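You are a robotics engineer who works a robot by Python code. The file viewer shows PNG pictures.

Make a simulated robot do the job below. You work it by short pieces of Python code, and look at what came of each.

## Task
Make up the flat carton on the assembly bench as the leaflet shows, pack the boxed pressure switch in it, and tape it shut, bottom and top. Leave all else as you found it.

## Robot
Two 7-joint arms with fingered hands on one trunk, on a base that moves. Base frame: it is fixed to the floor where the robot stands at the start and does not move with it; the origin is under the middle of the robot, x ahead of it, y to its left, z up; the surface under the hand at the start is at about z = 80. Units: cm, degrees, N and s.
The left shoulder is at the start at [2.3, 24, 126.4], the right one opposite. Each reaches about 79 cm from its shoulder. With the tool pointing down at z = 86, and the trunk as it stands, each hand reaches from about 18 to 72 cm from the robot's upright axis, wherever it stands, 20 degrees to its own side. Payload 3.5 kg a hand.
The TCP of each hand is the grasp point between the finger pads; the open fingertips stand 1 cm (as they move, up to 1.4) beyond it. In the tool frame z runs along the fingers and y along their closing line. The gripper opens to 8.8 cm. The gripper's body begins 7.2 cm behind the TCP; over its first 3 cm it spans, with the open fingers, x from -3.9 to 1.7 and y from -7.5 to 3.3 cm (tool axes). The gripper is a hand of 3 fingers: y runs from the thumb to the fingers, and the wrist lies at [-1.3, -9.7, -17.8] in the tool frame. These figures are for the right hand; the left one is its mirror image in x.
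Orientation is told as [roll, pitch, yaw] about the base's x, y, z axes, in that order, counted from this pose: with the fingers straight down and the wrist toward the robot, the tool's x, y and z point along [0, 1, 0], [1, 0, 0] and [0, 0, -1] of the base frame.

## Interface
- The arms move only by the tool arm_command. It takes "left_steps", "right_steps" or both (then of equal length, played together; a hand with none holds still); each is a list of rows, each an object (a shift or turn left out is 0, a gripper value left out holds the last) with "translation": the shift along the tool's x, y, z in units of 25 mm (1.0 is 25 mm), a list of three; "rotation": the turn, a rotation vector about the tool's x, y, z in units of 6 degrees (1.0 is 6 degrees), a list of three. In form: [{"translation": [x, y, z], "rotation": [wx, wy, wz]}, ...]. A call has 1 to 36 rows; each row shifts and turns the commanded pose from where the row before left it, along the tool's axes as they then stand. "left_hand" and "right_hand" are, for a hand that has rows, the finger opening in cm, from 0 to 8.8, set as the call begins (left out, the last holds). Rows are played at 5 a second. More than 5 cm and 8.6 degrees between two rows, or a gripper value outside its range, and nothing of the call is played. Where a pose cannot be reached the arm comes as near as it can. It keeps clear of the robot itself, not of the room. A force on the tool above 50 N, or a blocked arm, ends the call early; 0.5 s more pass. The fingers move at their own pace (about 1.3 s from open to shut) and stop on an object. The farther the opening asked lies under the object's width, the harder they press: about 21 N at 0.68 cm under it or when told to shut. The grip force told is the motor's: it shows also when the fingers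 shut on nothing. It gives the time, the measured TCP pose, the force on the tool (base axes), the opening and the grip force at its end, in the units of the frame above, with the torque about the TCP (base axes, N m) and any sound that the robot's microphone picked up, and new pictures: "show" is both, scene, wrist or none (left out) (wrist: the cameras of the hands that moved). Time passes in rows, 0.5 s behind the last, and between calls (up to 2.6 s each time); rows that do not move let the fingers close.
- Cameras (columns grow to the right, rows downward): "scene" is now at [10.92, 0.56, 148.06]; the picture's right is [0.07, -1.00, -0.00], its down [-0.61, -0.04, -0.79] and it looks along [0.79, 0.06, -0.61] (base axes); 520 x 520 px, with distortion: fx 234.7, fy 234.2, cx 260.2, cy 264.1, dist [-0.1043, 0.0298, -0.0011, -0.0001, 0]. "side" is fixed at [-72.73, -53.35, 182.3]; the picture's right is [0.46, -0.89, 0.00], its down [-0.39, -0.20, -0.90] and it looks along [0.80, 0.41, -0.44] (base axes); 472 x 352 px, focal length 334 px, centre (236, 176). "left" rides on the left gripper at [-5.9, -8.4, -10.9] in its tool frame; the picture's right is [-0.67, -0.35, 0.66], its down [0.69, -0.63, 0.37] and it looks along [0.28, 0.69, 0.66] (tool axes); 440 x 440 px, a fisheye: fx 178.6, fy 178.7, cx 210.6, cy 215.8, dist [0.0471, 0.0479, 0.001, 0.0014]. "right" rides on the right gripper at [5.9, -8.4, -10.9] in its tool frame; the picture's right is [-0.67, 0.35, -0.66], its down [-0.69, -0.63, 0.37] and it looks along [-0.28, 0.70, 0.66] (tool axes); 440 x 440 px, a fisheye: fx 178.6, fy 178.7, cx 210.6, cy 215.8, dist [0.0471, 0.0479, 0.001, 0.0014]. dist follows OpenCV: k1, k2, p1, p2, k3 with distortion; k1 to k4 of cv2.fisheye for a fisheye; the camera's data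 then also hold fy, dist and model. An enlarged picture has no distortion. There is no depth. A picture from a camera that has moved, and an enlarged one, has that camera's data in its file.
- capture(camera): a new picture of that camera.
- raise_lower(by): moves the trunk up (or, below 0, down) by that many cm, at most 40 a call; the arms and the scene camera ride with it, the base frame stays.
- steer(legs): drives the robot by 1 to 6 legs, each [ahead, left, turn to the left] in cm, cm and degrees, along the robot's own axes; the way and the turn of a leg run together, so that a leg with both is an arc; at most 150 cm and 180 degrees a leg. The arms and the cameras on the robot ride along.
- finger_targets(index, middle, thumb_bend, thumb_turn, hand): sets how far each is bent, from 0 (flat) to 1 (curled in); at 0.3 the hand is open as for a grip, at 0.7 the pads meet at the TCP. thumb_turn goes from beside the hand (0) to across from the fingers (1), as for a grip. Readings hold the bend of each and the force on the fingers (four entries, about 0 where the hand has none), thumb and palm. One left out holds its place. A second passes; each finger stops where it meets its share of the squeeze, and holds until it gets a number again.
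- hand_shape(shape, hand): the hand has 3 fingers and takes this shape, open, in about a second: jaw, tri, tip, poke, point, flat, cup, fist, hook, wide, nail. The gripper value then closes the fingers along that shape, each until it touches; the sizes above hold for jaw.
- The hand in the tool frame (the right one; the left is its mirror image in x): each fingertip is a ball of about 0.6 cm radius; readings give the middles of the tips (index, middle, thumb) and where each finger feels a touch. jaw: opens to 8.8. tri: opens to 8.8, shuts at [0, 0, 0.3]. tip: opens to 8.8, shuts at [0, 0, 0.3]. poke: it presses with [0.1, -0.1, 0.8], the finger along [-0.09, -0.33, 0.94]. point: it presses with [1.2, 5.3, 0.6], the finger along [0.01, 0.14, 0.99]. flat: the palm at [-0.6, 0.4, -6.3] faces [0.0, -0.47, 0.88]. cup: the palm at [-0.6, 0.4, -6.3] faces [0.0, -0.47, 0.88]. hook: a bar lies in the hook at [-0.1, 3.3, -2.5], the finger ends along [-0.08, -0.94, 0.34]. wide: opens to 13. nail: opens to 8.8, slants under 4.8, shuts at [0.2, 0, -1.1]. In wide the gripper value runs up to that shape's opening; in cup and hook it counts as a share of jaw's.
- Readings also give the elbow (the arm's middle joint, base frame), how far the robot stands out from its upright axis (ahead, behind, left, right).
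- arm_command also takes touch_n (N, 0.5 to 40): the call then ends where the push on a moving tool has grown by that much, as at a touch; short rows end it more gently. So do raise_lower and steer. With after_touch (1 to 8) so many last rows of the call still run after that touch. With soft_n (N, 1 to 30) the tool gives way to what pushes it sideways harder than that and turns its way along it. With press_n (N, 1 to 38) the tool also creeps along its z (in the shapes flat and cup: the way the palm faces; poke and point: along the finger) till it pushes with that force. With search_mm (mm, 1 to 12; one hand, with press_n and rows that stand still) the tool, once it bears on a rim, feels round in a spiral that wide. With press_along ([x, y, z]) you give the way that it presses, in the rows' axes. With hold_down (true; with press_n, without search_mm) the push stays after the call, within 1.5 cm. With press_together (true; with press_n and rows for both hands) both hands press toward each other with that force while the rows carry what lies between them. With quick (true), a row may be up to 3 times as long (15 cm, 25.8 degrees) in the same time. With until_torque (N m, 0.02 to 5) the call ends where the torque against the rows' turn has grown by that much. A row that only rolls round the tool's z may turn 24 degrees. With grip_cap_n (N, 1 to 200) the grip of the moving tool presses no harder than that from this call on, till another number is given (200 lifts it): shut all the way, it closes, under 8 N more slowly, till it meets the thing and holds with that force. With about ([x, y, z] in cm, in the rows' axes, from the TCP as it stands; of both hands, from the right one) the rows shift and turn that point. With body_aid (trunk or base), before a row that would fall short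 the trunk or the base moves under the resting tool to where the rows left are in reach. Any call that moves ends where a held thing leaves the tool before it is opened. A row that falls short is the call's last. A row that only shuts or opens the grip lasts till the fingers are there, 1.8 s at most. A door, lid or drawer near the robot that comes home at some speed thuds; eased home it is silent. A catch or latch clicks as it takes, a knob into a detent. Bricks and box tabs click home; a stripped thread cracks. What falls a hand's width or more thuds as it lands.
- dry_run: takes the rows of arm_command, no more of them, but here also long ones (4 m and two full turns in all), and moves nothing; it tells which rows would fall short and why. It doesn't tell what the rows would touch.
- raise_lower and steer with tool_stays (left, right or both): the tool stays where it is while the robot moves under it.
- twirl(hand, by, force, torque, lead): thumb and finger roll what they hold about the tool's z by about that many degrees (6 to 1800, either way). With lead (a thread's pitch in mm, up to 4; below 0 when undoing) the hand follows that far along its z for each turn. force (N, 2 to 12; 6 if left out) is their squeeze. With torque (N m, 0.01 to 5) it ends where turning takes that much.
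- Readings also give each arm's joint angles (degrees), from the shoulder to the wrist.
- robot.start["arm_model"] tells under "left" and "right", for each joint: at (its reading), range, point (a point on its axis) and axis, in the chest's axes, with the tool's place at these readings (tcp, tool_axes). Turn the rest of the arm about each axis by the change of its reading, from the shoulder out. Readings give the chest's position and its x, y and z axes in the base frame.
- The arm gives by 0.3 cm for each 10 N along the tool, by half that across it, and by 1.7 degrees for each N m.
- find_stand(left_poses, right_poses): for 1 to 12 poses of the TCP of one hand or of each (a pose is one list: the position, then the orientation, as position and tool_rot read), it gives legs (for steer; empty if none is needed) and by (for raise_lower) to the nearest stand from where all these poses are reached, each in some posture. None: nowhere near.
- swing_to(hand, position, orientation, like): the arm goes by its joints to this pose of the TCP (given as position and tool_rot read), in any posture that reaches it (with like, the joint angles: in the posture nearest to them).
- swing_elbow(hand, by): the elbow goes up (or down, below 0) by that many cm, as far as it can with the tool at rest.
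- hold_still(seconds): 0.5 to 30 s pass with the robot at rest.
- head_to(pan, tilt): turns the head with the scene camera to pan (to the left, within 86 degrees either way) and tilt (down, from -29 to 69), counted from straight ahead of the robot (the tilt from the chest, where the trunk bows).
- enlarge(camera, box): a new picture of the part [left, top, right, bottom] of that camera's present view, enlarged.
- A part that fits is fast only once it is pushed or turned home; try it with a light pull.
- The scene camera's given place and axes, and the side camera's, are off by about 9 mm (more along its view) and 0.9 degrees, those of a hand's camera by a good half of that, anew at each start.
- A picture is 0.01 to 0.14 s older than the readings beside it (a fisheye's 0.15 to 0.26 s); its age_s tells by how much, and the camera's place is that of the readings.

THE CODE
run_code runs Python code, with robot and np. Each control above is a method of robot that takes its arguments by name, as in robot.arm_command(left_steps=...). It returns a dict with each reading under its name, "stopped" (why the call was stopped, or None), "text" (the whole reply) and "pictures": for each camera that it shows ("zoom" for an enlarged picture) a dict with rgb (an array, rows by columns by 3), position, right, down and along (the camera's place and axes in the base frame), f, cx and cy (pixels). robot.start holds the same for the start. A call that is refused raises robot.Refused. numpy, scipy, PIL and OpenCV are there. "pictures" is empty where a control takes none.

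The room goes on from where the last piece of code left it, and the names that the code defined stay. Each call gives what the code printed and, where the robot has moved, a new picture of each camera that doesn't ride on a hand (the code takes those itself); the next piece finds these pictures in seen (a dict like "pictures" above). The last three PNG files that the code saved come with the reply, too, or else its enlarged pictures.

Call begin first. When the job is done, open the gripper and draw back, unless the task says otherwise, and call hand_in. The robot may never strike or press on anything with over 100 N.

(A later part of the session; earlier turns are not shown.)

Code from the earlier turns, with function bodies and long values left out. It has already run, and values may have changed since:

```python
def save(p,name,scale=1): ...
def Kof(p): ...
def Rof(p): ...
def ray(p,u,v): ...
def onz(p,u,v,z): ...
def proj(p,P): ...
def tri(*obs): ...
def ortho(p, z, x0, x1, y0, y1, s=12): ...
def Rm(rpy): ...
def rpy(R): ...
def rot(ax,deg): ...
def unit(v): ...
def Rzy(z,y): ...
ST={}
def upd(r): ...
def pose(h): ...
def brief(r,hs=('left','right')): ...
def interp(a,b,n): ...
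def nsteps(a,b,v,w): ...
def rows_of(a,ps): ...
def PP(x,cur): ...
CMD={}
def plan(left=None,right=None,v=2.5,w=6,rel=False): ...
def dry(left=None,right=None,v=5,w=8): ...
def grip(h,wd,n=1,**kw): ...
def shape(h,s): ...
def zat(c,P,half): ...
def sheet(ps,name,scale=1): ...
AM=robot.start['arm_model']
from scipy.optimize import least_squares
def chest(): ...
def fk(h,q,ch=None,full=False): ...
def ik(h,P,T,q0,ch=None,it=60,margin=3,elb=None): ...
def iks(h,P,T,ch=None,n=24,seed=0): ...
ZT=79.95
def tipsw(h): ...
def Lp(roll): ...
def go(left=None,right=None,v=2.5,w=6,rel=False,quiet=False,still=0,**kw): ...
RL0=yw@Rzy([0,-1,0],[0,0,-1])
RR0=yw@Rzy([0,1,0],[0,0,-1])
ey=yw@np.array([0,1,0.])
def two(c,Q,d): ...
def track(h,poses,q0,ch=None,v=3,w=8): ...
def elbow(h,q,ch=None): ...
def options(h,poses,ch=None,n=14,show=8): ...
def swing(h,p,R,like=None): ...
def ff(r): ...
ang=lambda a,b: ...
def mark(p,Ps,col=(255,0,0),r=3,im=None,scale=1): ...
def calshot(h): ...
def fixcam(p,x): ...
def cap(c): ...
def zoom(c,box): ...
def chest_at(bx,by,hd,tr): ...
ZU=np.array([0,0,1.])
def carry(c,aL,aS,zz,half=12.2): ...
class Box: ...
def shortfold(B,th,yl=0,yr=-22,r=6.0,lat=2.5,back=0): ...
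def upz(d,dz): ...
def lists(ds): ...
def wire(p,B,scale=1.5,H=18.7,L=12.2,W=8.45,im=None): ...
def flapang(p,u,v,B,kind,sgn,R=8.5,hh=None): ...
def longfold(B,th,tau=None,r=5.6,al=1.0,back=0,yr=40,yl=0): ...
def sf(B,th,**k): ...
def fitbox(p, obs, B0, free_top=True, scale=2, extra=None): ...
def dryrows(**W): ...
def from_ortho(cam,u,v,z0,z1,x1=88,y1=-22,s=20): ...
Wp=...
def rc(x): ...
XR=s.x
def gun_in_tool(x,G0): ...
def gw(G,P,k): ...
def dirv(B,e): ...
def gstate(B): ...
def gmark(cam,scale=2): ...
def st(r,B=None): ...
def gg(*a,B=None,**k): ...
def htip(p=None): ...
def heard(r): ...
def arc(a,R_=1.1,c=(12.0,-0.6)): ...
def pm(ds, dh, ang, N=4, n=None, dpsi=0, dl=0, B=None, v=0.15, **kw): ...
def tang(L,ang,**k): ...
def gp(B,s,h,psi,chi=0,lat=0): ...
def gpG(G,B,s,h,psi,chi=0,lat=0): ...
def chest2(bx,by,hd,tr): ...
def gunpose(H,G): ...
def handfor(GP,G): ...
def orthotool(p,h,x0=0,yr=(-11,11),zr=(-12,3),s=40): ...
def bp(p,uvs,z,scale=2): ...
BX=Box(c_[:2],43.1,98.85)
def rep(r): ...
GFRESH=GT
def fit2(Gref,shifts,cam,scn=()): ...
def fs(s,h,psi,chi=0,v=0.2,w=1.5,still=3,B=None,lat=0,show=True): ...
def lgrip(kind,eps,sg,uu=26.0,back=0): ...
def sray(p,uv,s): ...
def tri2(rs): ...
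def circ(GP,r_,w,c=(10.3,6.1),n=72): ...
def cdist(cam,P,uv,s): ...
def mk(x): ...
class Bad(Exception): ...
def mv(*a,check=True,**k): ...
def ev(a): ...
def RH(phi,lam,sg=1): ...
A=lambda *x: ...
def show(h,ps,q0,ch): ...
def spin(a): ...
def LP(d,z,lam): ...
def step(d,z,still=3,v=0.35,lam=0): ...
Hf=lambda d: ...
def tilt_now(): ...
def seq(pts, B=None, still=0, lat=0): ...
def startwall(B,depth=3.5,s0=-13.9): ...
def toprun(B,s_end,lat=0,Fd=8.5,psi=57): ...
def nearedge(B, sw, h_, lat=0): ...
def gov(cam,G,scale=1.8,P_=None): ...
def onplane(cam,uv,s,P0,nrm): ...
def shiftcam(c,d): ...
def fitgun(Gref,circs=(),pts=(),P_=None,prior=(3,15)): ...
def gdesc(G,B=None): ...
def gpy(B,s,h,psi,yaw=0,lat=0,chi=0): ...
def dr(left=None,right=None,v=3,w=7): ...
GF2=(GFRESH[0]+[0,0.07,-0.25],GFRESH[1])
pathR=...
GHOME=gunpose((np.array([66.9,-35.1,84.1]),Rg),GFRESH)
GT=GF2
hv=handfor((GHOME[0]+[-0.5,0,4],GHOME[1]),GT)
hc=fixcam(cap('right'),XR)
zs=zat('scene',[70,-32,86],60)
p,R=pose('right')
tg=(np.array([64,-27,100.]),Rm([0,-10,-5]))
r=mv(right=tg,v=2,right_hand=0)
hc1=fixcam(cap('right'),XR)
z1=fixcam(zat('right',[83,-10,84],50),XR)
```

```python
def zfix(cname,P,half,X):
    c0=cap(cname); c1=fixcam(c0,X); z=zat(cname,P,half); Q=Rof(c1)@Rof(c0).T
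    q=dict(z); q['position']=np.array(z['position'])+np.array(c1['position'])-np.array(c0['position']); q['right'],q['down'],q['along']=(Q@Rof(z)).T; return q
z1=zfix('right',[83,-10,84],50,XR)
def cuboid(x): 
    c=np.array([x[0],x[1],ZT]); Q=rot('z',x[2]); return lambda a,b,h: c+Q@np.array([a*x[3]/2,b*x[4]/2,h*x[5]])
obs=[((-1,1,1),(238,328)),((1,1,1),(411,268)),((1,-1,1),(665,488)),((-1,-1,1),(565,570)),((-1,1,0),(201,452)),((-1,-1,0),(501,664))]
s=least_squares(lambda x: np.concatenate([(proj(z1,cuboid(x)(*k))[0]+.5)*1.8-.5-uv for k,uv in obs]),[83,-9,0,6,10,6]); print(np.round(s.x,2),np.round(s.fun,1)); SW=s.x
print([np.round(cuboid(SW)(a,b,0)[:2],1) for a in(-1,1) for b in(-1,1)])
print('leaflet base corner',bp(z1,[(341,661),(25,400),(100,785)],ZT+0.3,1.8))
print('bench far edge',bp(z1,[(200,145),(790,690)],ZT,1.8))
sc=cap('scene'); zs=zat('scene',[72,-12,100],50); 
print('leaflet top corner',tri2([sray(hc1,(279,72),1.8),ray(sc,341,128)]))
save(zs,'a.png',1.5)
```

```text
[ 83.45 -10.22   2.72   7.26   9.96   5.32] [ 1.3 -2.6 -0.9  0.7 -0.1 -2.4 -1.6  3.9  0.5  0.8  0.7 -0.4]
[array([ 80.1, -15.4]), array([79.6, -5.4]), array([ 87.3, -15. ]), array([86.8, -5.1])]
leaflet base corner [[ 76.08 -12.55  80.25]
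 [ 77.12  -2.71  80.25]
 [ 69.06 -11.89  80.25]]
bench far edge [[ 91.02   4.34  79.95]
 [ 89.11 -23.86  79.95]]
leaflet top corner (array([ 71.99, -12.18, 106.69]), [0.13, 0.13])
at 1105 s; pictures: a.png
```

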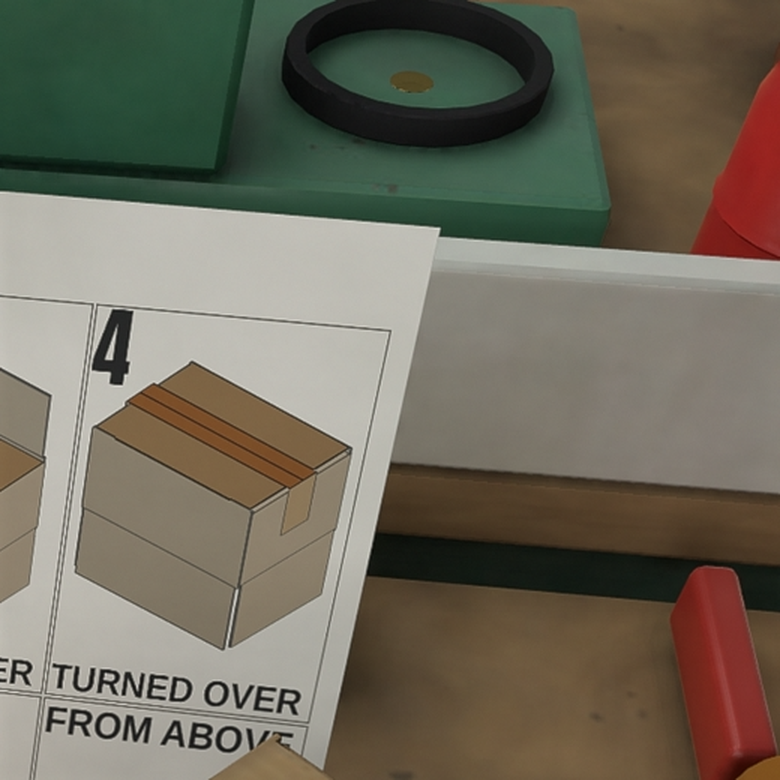

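```python
sd=zoom('side',[120,170,380,352]); sc=cap('scene'); zs=zoom('scene',[120,320,420,480]); sheet([sd,zs],'a.png',1.7)
for z in (0,10,20,30): print(z,np.round(onz(sc,262,377,z),1),np.round(onz(sc,368,440,z),1),np.round(onz(sc,160,440,z),1))
print(ST['stands out'],ST['chest position'],sc['position'])
for tilt,pit,yaw in((30,0,3),(40,0,3),(30,-12,3),(40,-15,10),(30,-20,10)):
    R=rot('z',yaw)@rot('x',tilt)@Rm([0,pit,0]); P=np.array([83.45,-10.7,83.3])
    wr=P+R@[-1.3,-9.7,-17.8]; cm=P+R@[5.9,-8.4,-10.9]
    print(tilt,pit,yaw,'wrist',np.round(wr,1),'cam',np.round(cm,1),robot.find_stand(right_poses=[[float(x) for x in np.r_[P,rpy(R)]]])['text'][:200])
```

```text
0 [26.7  3.3  0. ] [  0.6 -50.5   0. ] [-7.2 50.8  0. ]
10 [25.8  3.3 10. ] [  1.6 -46.6  10. ] [-5.6 47.2 10. ]
20 [24.8  3.3 20. ] [  2.6 -42.6  20. ] [-4.1 43.7 20. ]
30 [23.9  3.2 30. ] [  3.5 -38.7  30. ] [-2.5 40.2 30. ]
[69.1, 23.0, 51.3, 51.8] [0.22, 2.06, 118.86] [ 14.04   2.77 135.88]
30 0 3 wrist [ 74.3 -21.2  98.1] cam [ 75.1 -11.5  95.7] legs: [[-7.5, -15.0, 0.0], [0.0, 0.0, 60.0]]
by: -20.0
40 0 3 wrist [ 74.4 -23.6  96.1] cam [ 75.2 -13.6  95.4] legs: [[-7.5, -15.0, 0.0], [0.0, 0.0, 60.0]]
by: -20.0
30 -12 3 wrist [ 70.7 -20.2  96. ] cam [ 72.9 -10.6  94. ] legs: []
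by: -20.0
40 -15 10 wrist [ 71.5 -23.4  93.7] cam [ 72.8 -13.4  93.5] legs: [[-7.5, -7.5, 0.0], [0.0, 0.0, 30.0]]
by: -20.0
30 -20 10 wrist [ 69.8 -21.1  94.3] cam [ 71.8 -11.3  92.6] legs: []
by: -20.0
at 1105 s; pictures: scene, side, a.png
```

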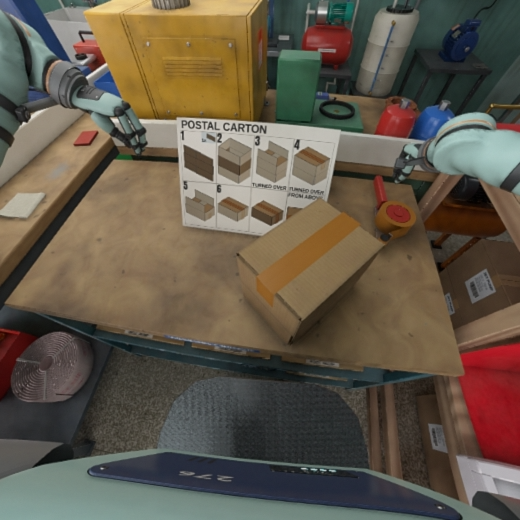

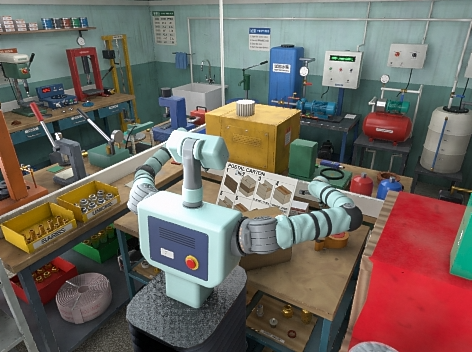

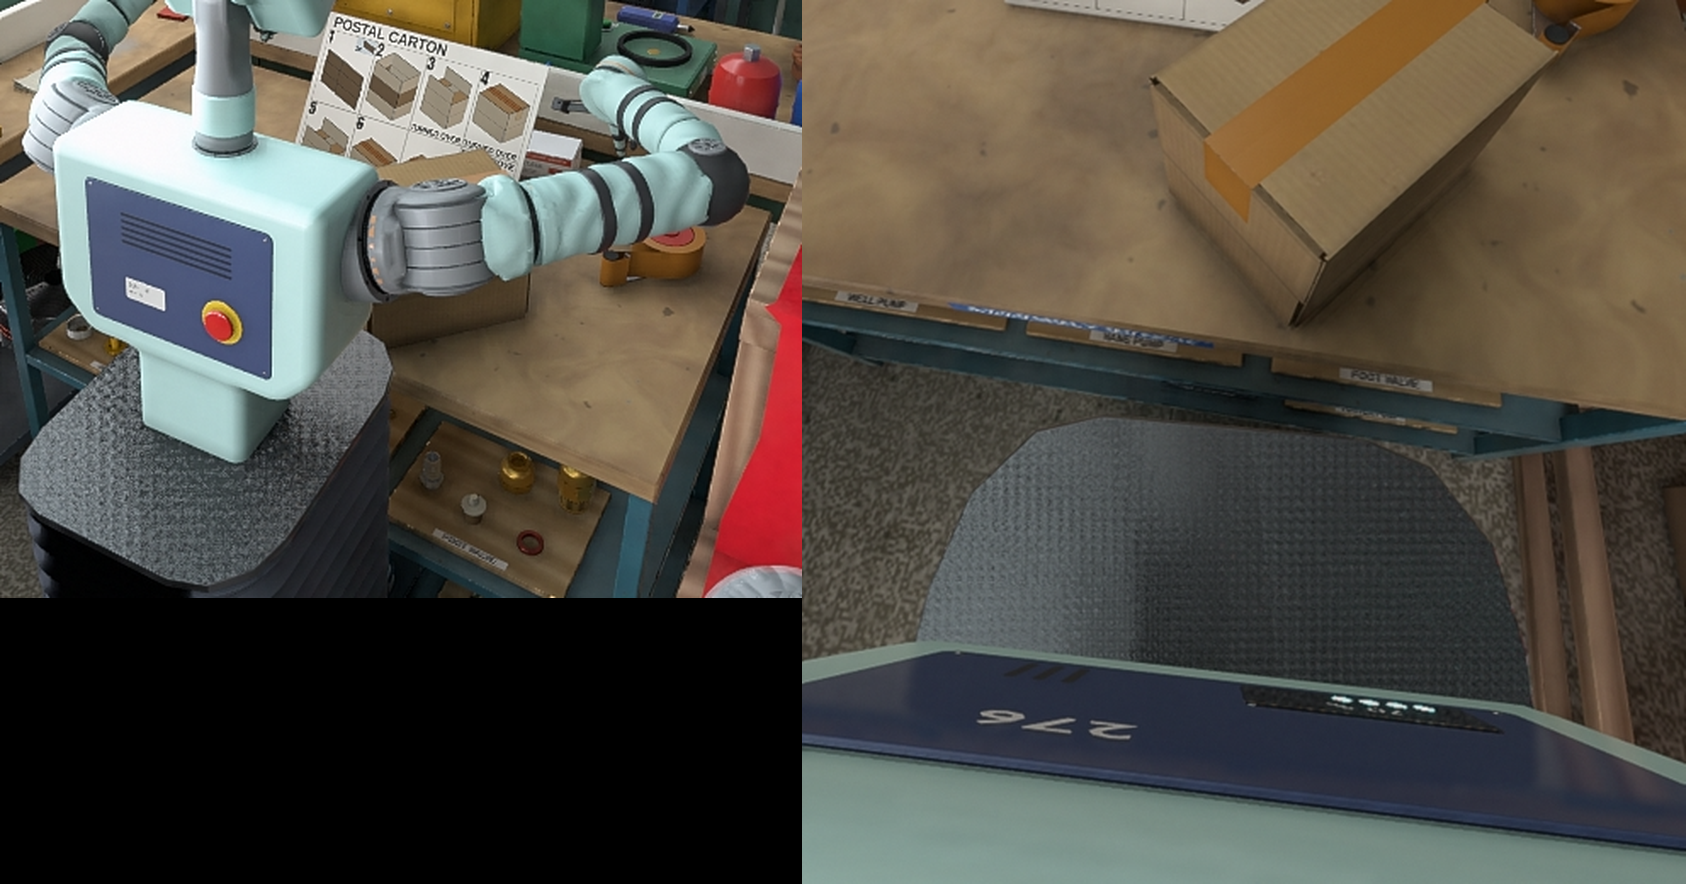

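```python
zs=zat('scene',BX.P(0,0,-5),90)
BX2=Box(BX.P(0.2,0.4,0)[:2],43.1,98.85); wire(zs,BX2,scale=1.8,L=12.35,H=18.9).save('a.png')
print(np.round(RL0,2),np.round(RR0,2),ey)
for h in('left','right'):
    print(h,np.round(AM[h]['range']).tolist())
def twoh(c,gam,thL,thR,d):
    e=rot('z',gam)@np.array([0,1.,0]); out={}
    for h,sg,th in(('left',1,thL),('right',-1,thR)):
        # th: 0 wrist toward the robot, 90 wrist above, 180 wrist away
        y=rot('z',gam)@np.array([np.cos(np.radians(th)),0,-np.sin(np.radians(th))])
        out[h]=(np.array(c,float)+sg*e*d,Rzy(-sg*e,y))
    return out
for bx,tr in((-8,-8),(-4,-8),(-8,0),(0,-8)):
  ch=chest2(bx,5,0,tr)
  for h in('left','right'):
    ps=[twoh([41,8,96],0,t,t,13)[h] for t in(0,45,90,135,180)]
    print(bx,tr,h); options(h,ps,ch,n=8,show=2)
```

```text
[[-1.    0.   -0.03]
 [ 0.03  0.   -1.  ]
 [ 0.   -1.    0.  ]] [[ 1.    0.    0.03]
 [-0.03  0.    1.  ]
 [ 0.   -1.    0.  ]] [0.03 1.   0.  ]
left [[-66.0, 170.0], [-23.0, 147.0], [-147.0, 147.0], [2.0, 144.0], [-164.0, 164.0], [-164.0, 164.0], [-172.0, 172.0]]
right [[-66.0, 170.0], [-23.0, 147.0], [-147.0, 147.0], [2.0, 144.0], [-164.0, 164.0], [-164.0, 164.0], [-172.0, 172.0]]
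-8 -8 left
14.92 margin 3 [ 16.  43. -20.  97. 141. -34.  10.] -> [ 41.  55. -48.  85. 161. -80. 169.] elb [ 4. 49. 96.] [ 14.  50. 105.]
14.92 margin 3 [ 22.  55. -35.  98. -19.  26. 148.] -> [ 41.  55. -48.  85. 161. -80. 169.] elb [  7.  52. 101.] [ 14.  50. 105.]
-8 -8 right
0.19 margin 3 [  14.   27.  -12.  100.  -90.   40. -169.] -> [ 61.  31. -51.  38. -89. 145. -74.] elb [  4. -31.  92.] [ 24. -27. 106.]
0.19 margin 3 [  14.   27.  -12.  100.  -90.   40. -169.] -> [ 61.  31. -51.  38. -89. 145. -74.] elb [  4. -31.  92.] [ 24. -27. 106.]
-4 -8 left
14.13 margin 3 [  8.  45. -18. 106. 139. -31.  10.] -> [ 38.  60. -49.  95. 161. -75. 169.] elb [ 5. 50. 96.] [ 16.  52. 106.]
14.13 margin 3 [ 14.  57. -32. 106. -17.  23. 146.] -> [ 38.  60. -49.  95. 161. -75. 169.] elb [  7.  53. 101.] [ 16.  52. 106.]
-4 -8 right
0.02 margin 3 [  10.   34.  -19.  108.  -80.   30. -169.] -> [ 55.  40. -54.  60. -71. 126. -58.] elb [  5. -35.  93.] [ 25. -32. 105.]
0.02 margin 3 [   7.   20.   -7.  108. -100.   47. -169.] -> [  46.   31.  -28.   59. -101.  140.  -57.] elb [  4. -29.  90.] [ 23. -30. 100.]
-8 0 left
11.81 margin 3 [ 16.  35. -23.  78. 153. -44.  -6.] -> [  58.   19.  -31.    5.  161. -137.  169.] elb [  4.  45. 102.] [ 22.  33. 113.]
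15.74 margin 3 [ 19.  41. -34.  78. -31.  40. 141.] -> [  58.   19.  -31.    5.  161. -137.  169.] elb [  6.  47. 104.] [ 22.  33. 113.]
-8 0 right
14.82 margin 3 [ 45.  50. -82.  82.  46.  42.  86.] -> [  59.   14.  -31.    5.  161. -133.  169.] elb [ 14. -38. 113.] [ 22. -19. 112.]
14.82 margin 3 [ 21.  36. -37.  81. -29.  31. 142.] -> [  59.   14.  -31.    5.  161. -133.  169.] elb [  7. -35. 103.] [ 22. -19. 112.]
0 -8 left
13.24 margin 3 [  1.  46. -16. 113. 137. -30.  10.] -> [ 35.  65. -51. 103. 161. -71. 169.] elb [ 5. 50. 96.] [ 18.  54. 107.]
13.24 margin 3 [  7.  58. -29. 113. -17.  21. 144.] -> [ 35.  65. -51. 103. 161. -71. 169.] elb [  8.  54. 101.] [ 18.  54. 107.]
0 -8 right
0.03 margin 3 [   4.   39.  -21.  116.  -77.   25. -169.] -> [ 48.  45. -51.  75. -67. 116. -50.] elb [  6. -37.  94.] [ 26. -36. 104.]
0.02 margin 3 [  -1.   19.   -6.  115. -103.   49. -169.] -> [  36.   28.  -18.   74. -106.  139.  -48.] elb [  4. -28.  90.] [ 23. -30.  97.]
at 1105 s; pictures: a.png
```

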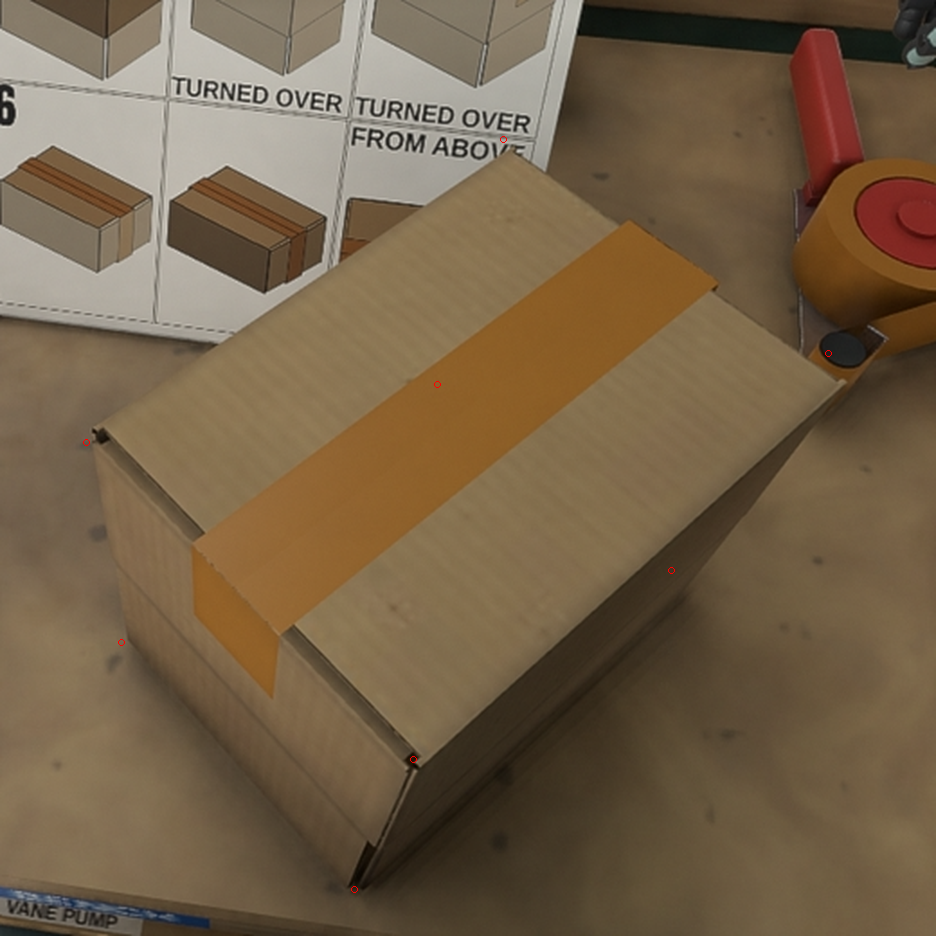

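```python
obs=[((12.35,8.45,0),(95,432)),((-12.35,8.45,0),(513,150)),((-12.35,-8.45,0),(847,380)),((12.35,-8.45,0),(415,765)),((12.35,-8.45,('z',ZT)),(357,890))]
B1=fitbox(zs,obs,BX2,scale=1.8); print(B1.c,B1.gam)
def sq(c,gam,d,z,yl,yr,p=30):
    e=rot('z',gam)@np.array([0,1.,0]); c=np.array([c[0],c[1],z])
    return dict(left=(c+e*d,Rm([0,-p,yl])),right=(c-e*d,Rm([0,-p,yr])))
a0=sq(B1.c,B1.gam,15.0,103,-72,108); a1=sq(B1.c,B1.gam,15.0,96.3,-72,108); a2=sq(B1.c,B1.gam,13.2,96.3,-72,108); a3=sq(B1.c,B1.gam,13.2,98.3,-72,108)
a4=sq((40,2),20,13.2,98.3,-80,95); a5=sq((39,10),0,13.2,98.3,-90,85)
for h in('left','right'): print(dr(**{h:[a[h] for a in(a0,a1,a2,a3,a4,a5)]})); show(h,[pose(h)]+[a[h] for a in(a0,a2,a4,a5)],ST[h+'_joint angles'],None)
```

```text
fit [41.36 -5.35 45.28 98.49  0.98  1.03] res [ 0.  0.  3. -2. -4. -0.  0.  0.  0.  2.]
[41.36 -5.35 98.49] 45.28345169104462
left hand would fall short: row 12 (row 12: joint 4 at its end (1 is at the shoulder); short by 1.5 cm and 1.0 degrees; another posture of the arm reaches the last pose; 
worst 1.6
   [ 52.  29. 112.] [  63.   54.  -18.   66.  161. -128.  -19.] elb [ 29.  45. 114.]
   [ 31.   5. 103.] [  16.  -12.   -0.  141.  106. -139.   22.] elb [12. 20. 90.]
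   [32.  4. 96.] [   2.  -20.   -3.  137.   90. -129.   -5.] elb [ 5. 16. 90.]
   [35. 14. 98.] [  16.    6.   13.  127.  124. -131.    4.] elb [13. 29. 90.]
   [39. 23. 98.] [  22.   23.   17.  107.  146. -136.   -4.] elb [16. 38. 93.]
every row is in reach
worst 0.0
   [ 64. -27. 100.] [ 76.  66. -72.  89.  67. -61.  77.] elb [ 28. -43. 120.]
   [ 52. -16. 103.] [  58.   37.  -15.   58.  161. -132.  -30.] elb [ 31. -34. 108.]
   [ 51. -15.  96.] [  51.   32.  -13.   59.  153. -129.  -37.] elb [ 29. -33. 104.]
   [ 45. -10.  98.] [  34.   32.   -7.   96.  134. -106.  -25.] elb [ 22. -35.  98.]
   [39. -3. 98.] [ 25.  24. -10. 118. 110. -93. -12.] elb [ 18. -32.  93.]
at 1105 s; pictures: scene, side
```

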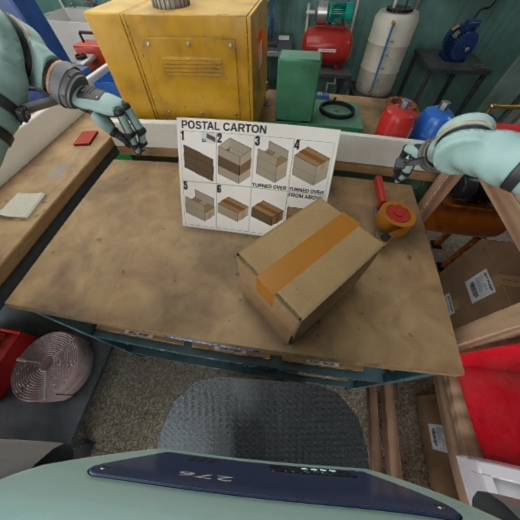

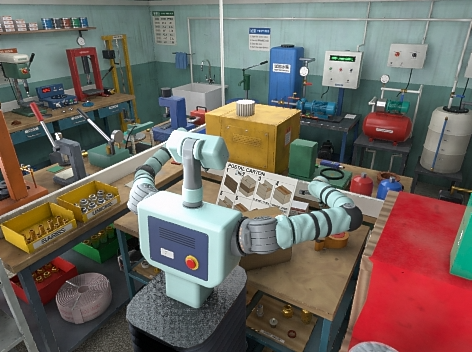

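```python
for bx,by,tr in((-5,2,-8),(-4,2,0)):
    ch=chest2(bx,by,0,tr)
    for h in('left','right'):
        print(bx,by,tr,h); options(h,[a[h] for a in(a0,a2,a4,a5)],ch,n=8,show=3)
        show(h,[(pose(h)[0]+[bx,0,tr+8],pose(h)[1])]+[a[h] for a in(a0,a2,a5)],ST[h+'_joint angles'],ch)
```

```text
-5 2 -8 left
0.02 margin 8 [  28.   35.  -20.  136. -134.   76.  151.] -> [ 30.  53. -12.  95. -89.  93.  85.] elb [14. 41. 96.] [ 13.  48. 103.]
0.01 margin 8 [ 34.  47. -28. 136.  84. -61.  14.] -> [ 32.  59. -20.  95. 150. -86. -46.] elb [ 15.  45. 101.] [ 13.  50. 105.]
0.01 margin 3 [  38.   53.  -34.  137. -126.   52.  169.] -> [ 36.  65. -30.  96. -68.  78.  82.] elb [ 16.  47. 104.] [ 14.  51. 109.]
worst 0.0
   [ 47.  29. 112.] [  64.   53.  -16.   65.  161. -130.  -17.] elb [ 24.  45. 114.]
   [ 31.   5. 103.] [ 27.  29. -17. 136.  90. -83.  13.] elb [13. 39. 94.]
   [32.  4. 96.] [ 19.  23. -20. 128.  84. -78.  -2.] elb [ 9. 36. 91.]
   [39. 23. 98.] [  29.   47.   -6.   95.  144. -100.  -33.] elb [ 13.  46. 100.]
-5 2 -8 right
0.03 margin 20 [ 79.  35. -47.  22. -98. 134.  32.] -> [  36.   37.  -23.  106. -106.   74.  115.] elb [ 30. -29. 115.] [ 17. -37.  99.]
0.02 margin 20 [  79.   34.  -44.   22. -101.  135.   31.] -> [  35.   34.  -20.  106. -110.   79.  114.] elb [ 30. -29. 115.] [ 17. -36.  98.]
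0.02 margin 16 [  91.   37. -117.   22. -119. -128.  -66.] -> [ 106.   59. -125.  108. -126.  -34. -132.] elb [ 30. -29. 119.] [ 26. -37. 128.]
worst 0.0
   [ 59. -27. 100.] [ 77.  66. -72.  89.  68. -61.  77.] elb [ 23. -43. 120.]
   [ 52. -16. 103.] [  76.   30.  -17.   22.  161. -144.  -39.] elb [ 30. -28. 114.]
   [ 51. -15.  96.] [  68.   28.  -16.   27.  153. -136.  -48.] elb [ 29. -29. 110.]
   [39. -3. 98.] [ 33.  27. -13. 106. 113. -88. -18.] elb [ 16. -33.  96.]
-4 2 0 left
0.03 margin 16 [  13.   26.  -21.  128. -136.   74.  132.] -> [ 24.  45. -15.  85. -95.  95.  74.] elb [  7.  38. 100.] [ 12.  46. 107.]
0.01 margin 16 [ 18.  37. -29. 128.  82. -60.  -5.] -> [ 26.  50. -22.  86. 146. -88. -54.] elb [  9.  43. 103.] [ 12.  47. 109.]
0.01 margin 7 [  33.   54.  -49.  129. -125.   35.  165.] -> [ 36.  62. -45.  86. -61.  73.  69.] elb [ 14.  48. 112.] [ 14.  50. 115.]
worst 0.0
   [ 48.  29. 120.] [  65.   50.  -20.   57.  161. -131.  -21.] elb [ 24.  43. 123.]
   [ 31.   5. 103.] [ 12.  23. -19. 128.  86. -78.  -7.] elb [ 7. 37. 99.]
   [32.  4. 96.] [  8.  18. -21. 117.  83. -72. -22.] elb [ 4. 34. 98.]
   [39. 23. 98.] [  24.   41.  -11.   85.  140. -100.  -46.] elb [ 12.  44. 106.]
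-4 2 0 right
worst 11.3
   [ 60. -27. 108.] [ 75.  63. -74.  83.  69. -59.  74.] elb [ 23. -42. 128.]
   [ 52. -16. 103.] [  74.   24.  -30.    5.  161. -138.  -60.] elb [ 30. -25. 122.]
   [ 51. -15.  96.] [  69.   22.  -39.    5.  161. -129.  -71.] elb [ 29. -25. 118.]
   [39. -3. 98.] [  66.   11.  -34.    5.  161. -119.  -65.] elb [ 28. -20. 115.]
at 1105 s; pictures: none, as the robot has not moved
```

```python
r=upd(robot.steer(legs=[[-4.2,0,0]])); CMD.clear(); print(r['robot x, y, heading'])
YL,YR=-75,100
a0=sq(B1.c,B1.gam,15.3,104,YL,YR); a1=sq(B1.c,B1.gam,15.0,96.3,YL,YR)
r=mv(left=[a0['left']],right=[a0['right']],left_hand=0,right_hand=0); brief(r); print(r['left_joint angles'],r['right_joint angles'])
r=mv(**a1,v=1.5,touch_n=4); brief(r)
for h in('left','right'): print(h,[np.round(B1.loc(t),1) for t in tipsw(h)])
sheet([cap('left'),cap('right')],'a.png',1.8)
```

```text
[-4.35, 2.38, 0.0]
L [ 30.87   5.53 103.87] [ -0.3 -30.  -74.6] F [-0.3 -0.2 -0.3] M [-0.01  0.02  0.01] w 0.0 g 21.1 elb [ 16.  45. 101.]
R [ 52.49 -16.2  103.92] [  0.4 -30.1  99.9] F [-0.6 -0.3 -0.6] M [ 0.02 -0.03 -0.04] w 0.01 g 20.8 elb [ 28. -34. 111.]
[32.8, 45.6, -24.8, 136.4, 91.0, -64.0, 11.2] [66.8, 38.8, -25.1, 45.1, 159.6, -120.6, -40.8]
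L [30.65  5.13 96.24] [  0.1 -29.7 -75.3] F [-0.1 -0.1  0.3] M [0.02 0.   0.01] w 0.0 g 21.4 elb [11. 44. 97.]
R [ 51.92 -15.81  96.22] [ -0.2 -30.3 100.1] F [-1.4 -0.2 -0.4] M [ 0.01  0.02 -0.01] w 0.01 g 20.9 elb [ 27. -32. 108.]
left [array([15.3, -0.8, -2.4]), array([14.5,  0.1, -2.4]), array([15. , -0.2, -2.3])]
right [array([-14.8,  -0.4,  -2.7]), array([-15. ,   1. ,  -2.4]), array([-14.9,   0.4,  -2.2])]
at 1114 s; pictures: scene, side, a.png
```

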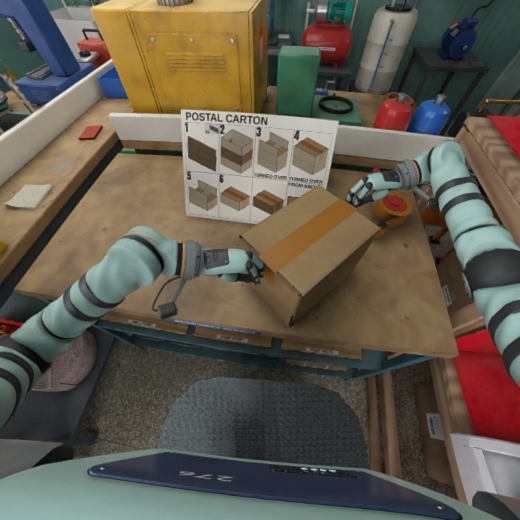

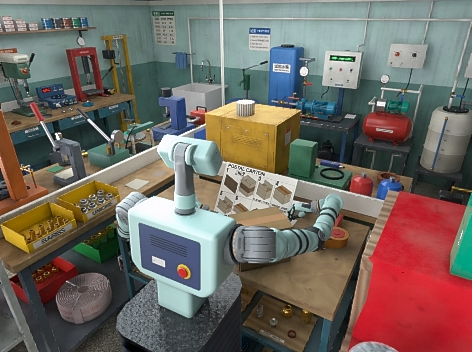

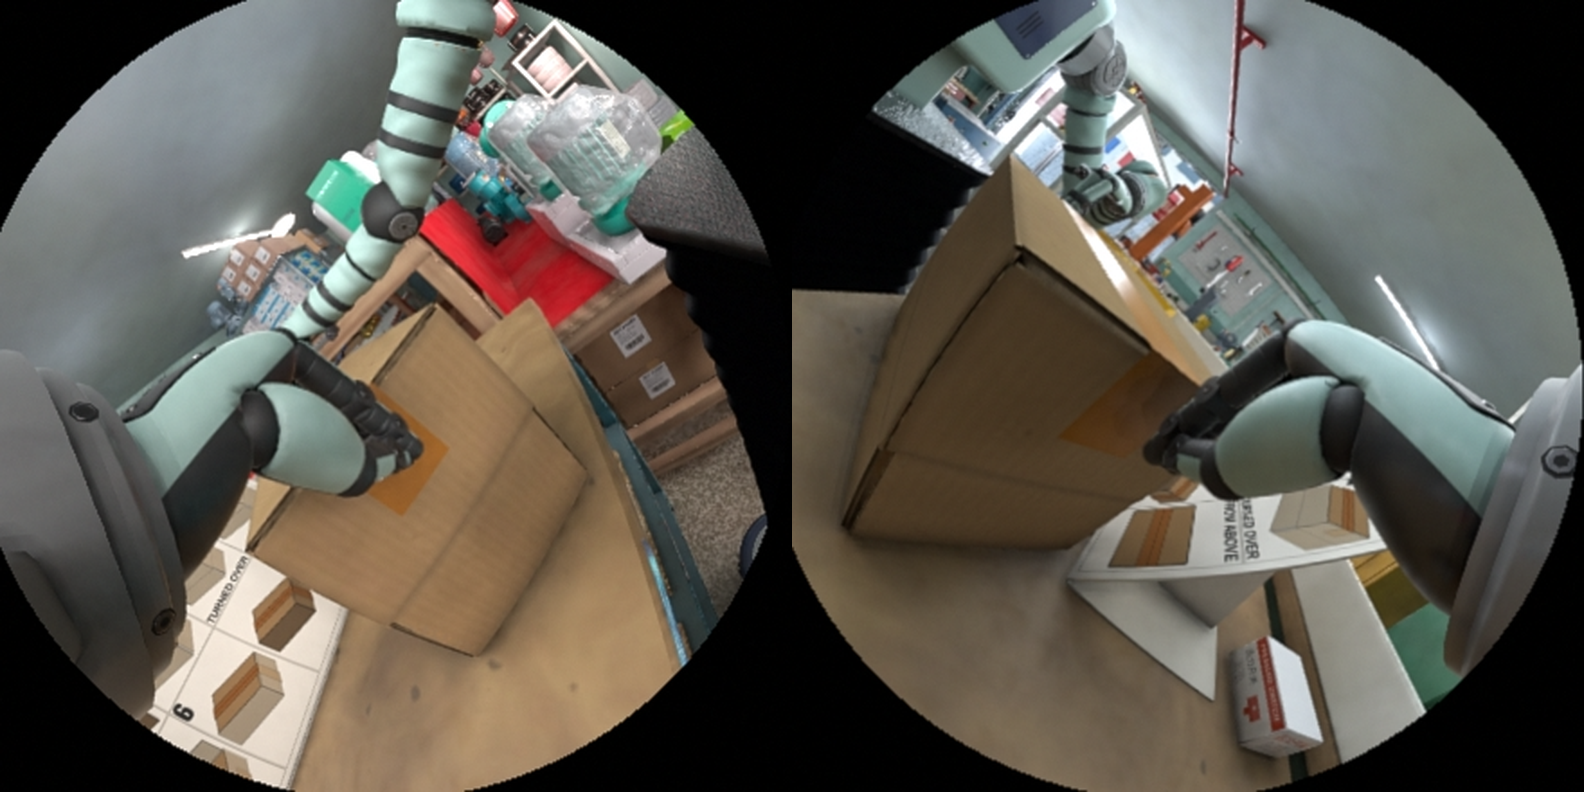

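```python
def fsq(r,gam):
    e=rot('z',gam)@np.array([0,1.,0]); L=np.array(r.get('left_mean force',r['left_force'])); R_=np.array(r.get('right_mean force',r['right_force']))
    return L@e,-R_@e,L[2]+R_[2]
d=13.9; r=mv(**sq(B1.c,B1.gam,d,96.3,YL,YR),v=0.5,rel=True,still=2,check=False)
for i in range(14):
    f=fsq(r,B1.gam); print(round(d,2),np.round(f,1))
    if min(f[:2])>5.2: break
    d-=0.2 if min(f[:2])<0.8 else float(np.clip((6.2-min(f[:2]))/25,0.05,0.15))
    r=mv(**sq(B1.c,B1.gam,d,96.3,YL,YR),rel=True,still=3,check=False)
print(r['left_touch'],r['right_touch'])
```

```text
13.9 [ 0.6 -0.4  0.6]
13.7 [3.1 3.2 0.3]
13.57 [6.1 5.6 1.6]
[None, [0.76, 2.22, -1.02], None] [None, [-0.33, 2.29, -0.98], None]
at 1117 s; pictures: scene, side
```

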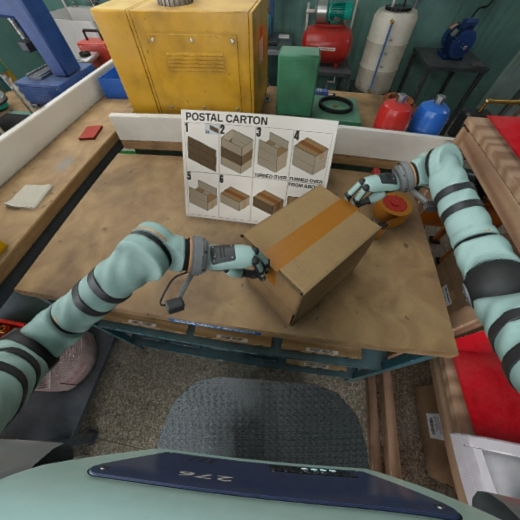

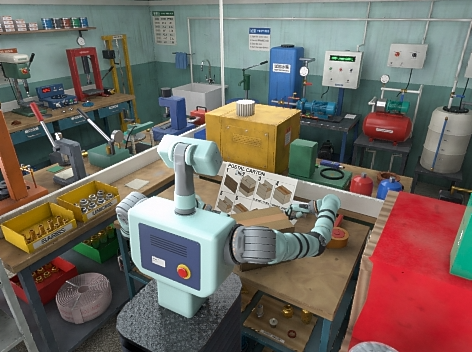

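```python
zq=94.5
r=mv(left=[sq(B1.c,B1.gam,14.3,z,YL,YR)['left'] for z in(96.3,zq)],right=[sq(B1.c,B1.gam,14.3,z,YL,YR)['right'] for z in(96.3,zq)],v=0.6,rel=True)
d=13.8; r=mv(**sq(B1.c,B1.gam,d,zq,YL,YR),v=0.3,rel=True,still=3,check=False)
for i in range(10):
    f=fsq(r,B1.gam); print(round(d,2),np.round(f,1))
    if min(f[:2])>6: break
    d-=0.2 if min(f[:2])<0.8 else float(np.clip((7-min(f[:2]))/25,0.05,0.15))
    r=mv(**sq(B1.c,B1.gam,d,zq,YL,YR),rel=True,still=3,check=False)
print(r['left_touch'],r['right_touch'])
r=mv(**sq(B1.c,B1.gam,d,zq+1.2,YL,YR),v=0.3,rel=True,still=3); print(np.round(fsq(r,B1.gam),1),r['left_touch'],r['right_touch'])
sheet([cap('left'),cap('right')],'a.png',1.8)
```

```text
13.8 [ 1.7  1.7 -0.9]
13.65 [ 7.7  7.4 -0.8]
[None, [0.74, 3.05, -2.17], None] [None, [-0.3, 3.18, -2.19], None]
[ 6.5  6.8 -1.3] [None, [0.69, 3.05, -2.24], None] [None, [-0.26, 3.16, -2.24], None]
at 1122 s; pictures: scene, side, a.png
```

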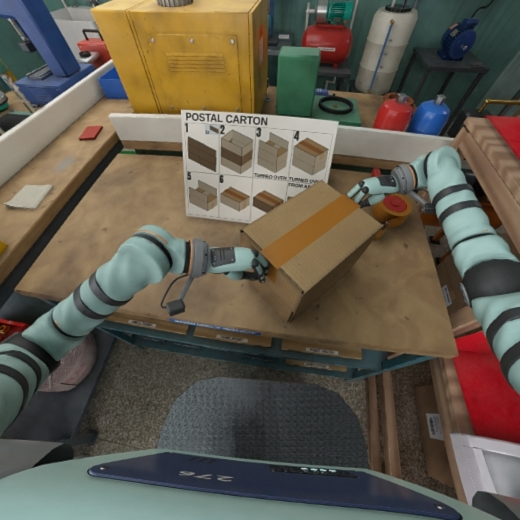

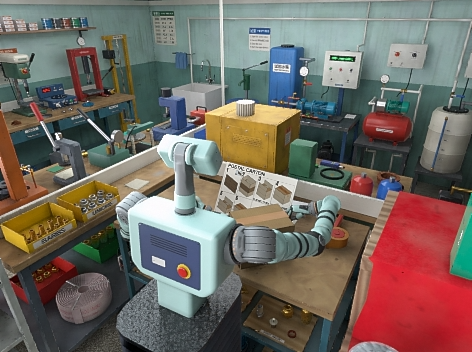

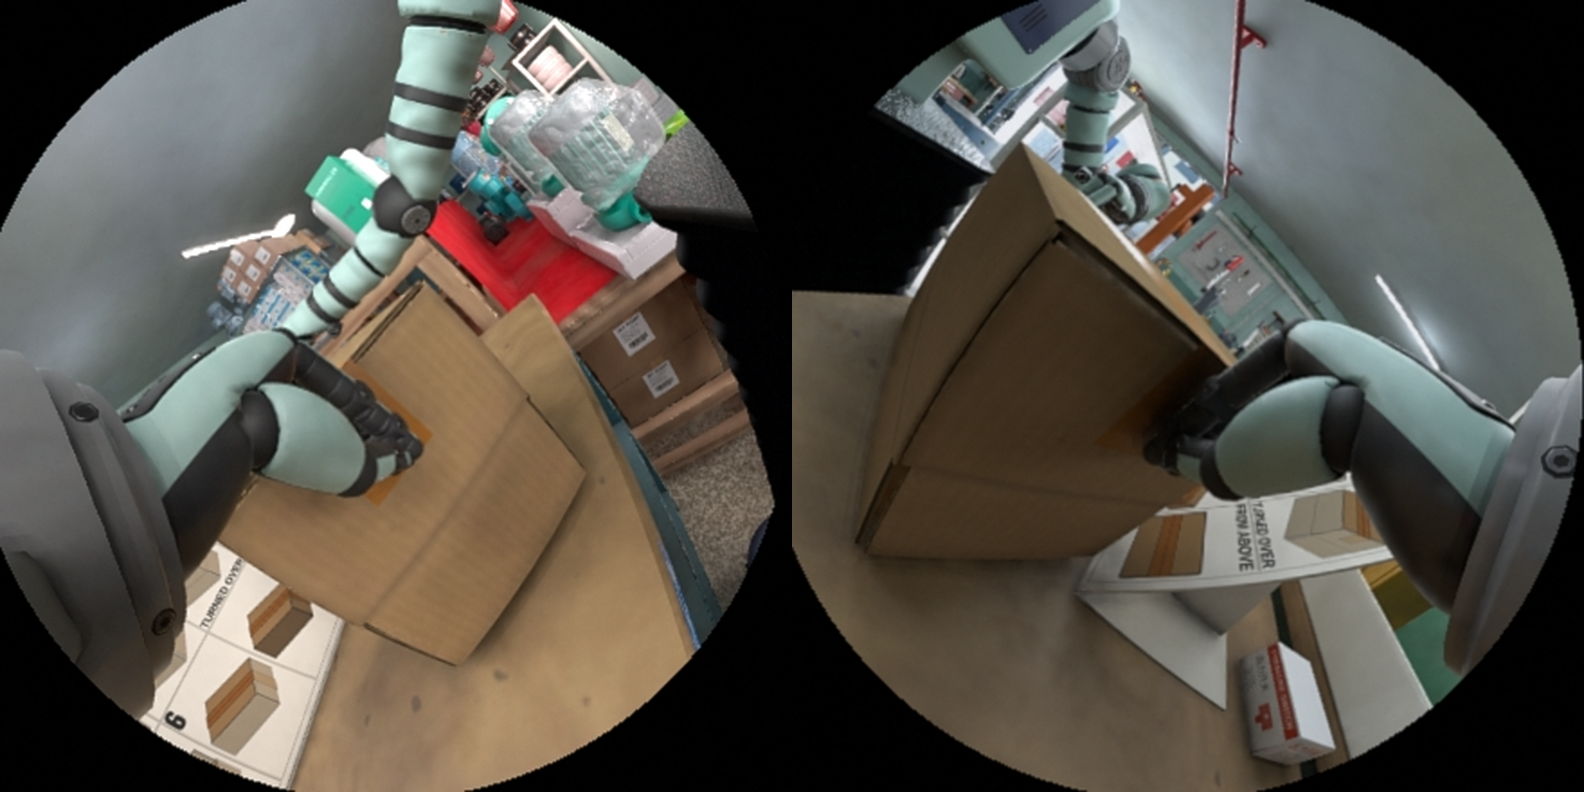

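```python
def arc(k):
    g=B1.gam*(1-k); c=B1.c[:2]*(1-k)+np.array([38.5,11])*k
    return sq(c,g,d-0.02,zq+1.3,YL+g-B1.gam,YR+g-B1.gam)
ks=np.linspace(0,1,13)[1:]
print(dr(left=[arc(k)['left'] for k in ks],right=[arc(k)['right'] for k in ks]))
for part in (ks[:4],ks[4:8],ks[8:]):
    r=mv(left=[arc(k)['left'] for k in part],right=[arc(k)['right'] for k in part],v=0.8,w=2,rel=True,still=2); f=fsq(r,B1.gam*(1-part[-1])); print(np.round(f,1),r['left_touch'],r['right_touch'])
    if min(f[:2])<2.5: break
    if min(f[:2])<5: d-=0.06
    if min(f[:2])>11: d+=0.06
brief(r)
```

```text
every row is in reach
[ 7.6  7.2 -1.1] [None, [0.74, 3.09, -2.26], None] [None, [-0.33, 3.21, -2.2], None]
[ 7.9  8.1 -0.8] [None, [0.86, 3.09, -2.19], None] [None, [-0.26, 3.17, -2.18], None]
Traceback (most recent call last):
  File "code229", line 8, in <module>
    r=mv(left=[arc(k)['left'] for k in part],right=[arc(k)['right'] for k in part],v=0.8,w=2,rel=True,still=2); f=fsq(r,B1.gam*(1-part[-1])); print(np.round(f,1),r['left_touch'],r['right_touch'])
  File "code154", line 8, in mv
    if 'every row' not in d['text']: raise Bad('dry run: '+d['text'][:400])
                                     ^^^^^^^^^^^^^^^^^^^^^^^^^^^^^^^^^^^^^^
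Bad: dry run: left hand would fall short: row 9, 10, 11, 12 (row 9: joint 5 at its end (1 is at the shoulder); short by 0.5 cm and 1.0 degrees; another posture of the arm reaches the last pose; with body_aid the robot looks for a place from which the rows are in reach)
left fingertips at the last pose, as now bent (base frame): [[38.0, 24.9, 95.8], [39.1, 24.1, 95.7], [38.5, 24.5, 95.9]]
right fingertips at the
at 1128 s; pictures: scene, side
```

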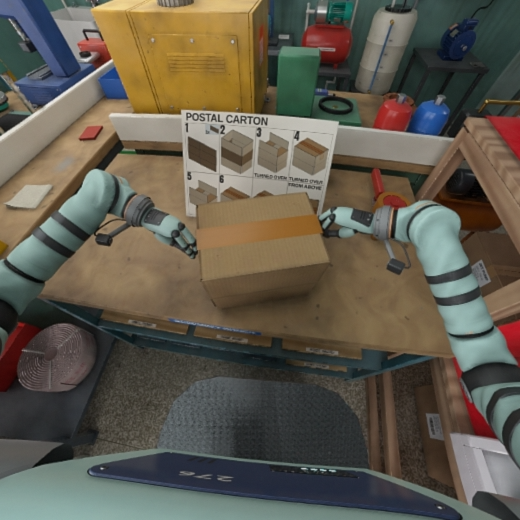

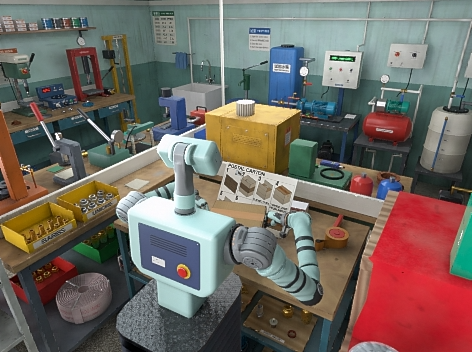

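```python
RLf=CMD['left'][1]; kn=np.array([0.85,2.5,-2.45])
def arc2(k,dz=0):
    a=arc(k); P=a['left'][0]+a['left'][1]@kn; return dict(left=(P-RLf@kn+dz*ZU,RLf),right=(a['right'][0]+dz*ZU,a['right'][1]))
part=ks[8:]
r=mv(left=[arc2(k)['left'] for k in part],right=[arc2(k)['right'] for k in part],v=0.8,w=2,rel=True,still=2); print(np.round(fsq(r,0),1),r['left_touch'],r['right_touch'])
for dz in(-0.8,-1.1,-1.3,-1.5):
    r=mv(**arc2(1,dz),v=0.3,rel=True,still=3,check=False); f=fsq(r,0); print(dz,np.round(f,1))
    if f[2]>0.2: break
pl,Rl=CMD['left']; pr,Rr=CMD['right']
r=mv(left=(pl+[0,2.5,0],Rl),right=(pr+[0,-2.5,0],Rr),v=0.5,rel=True); brief(r)
zs=zat('scene',[38.5,11,92],90); save(zs,'a.png',1.8)
```

```text
[ 9.9 10.  -1. ] [None, [0.72, 3.04, -2.17], None] [None, [-0.34, 3.15, -2.21], None]
-0.8 [ 9.5  9.8 -0.5]
-1.1 [ 9.8  9.6 -0.8]
-1.3 [9.8 9.2 2. ]
L [38.25 27.1  94.58] [   0.   -29.7 -105.2] F [ 0.3  0.2 -0.2] M [-0.03 -0.04 -0.02] w 0.0 g 21.0 elb [ 16.  48. 105.]
R [38.48 -4.95 94.61] [ -0.2 -30.   54.8] F [-0.2  0.3  0.6] M [0.01 0.02 0.04] w 0.01 g 21.1 elb [  8. -34.  92.]
at 1136 s; pictures: scene, side, a.png
```

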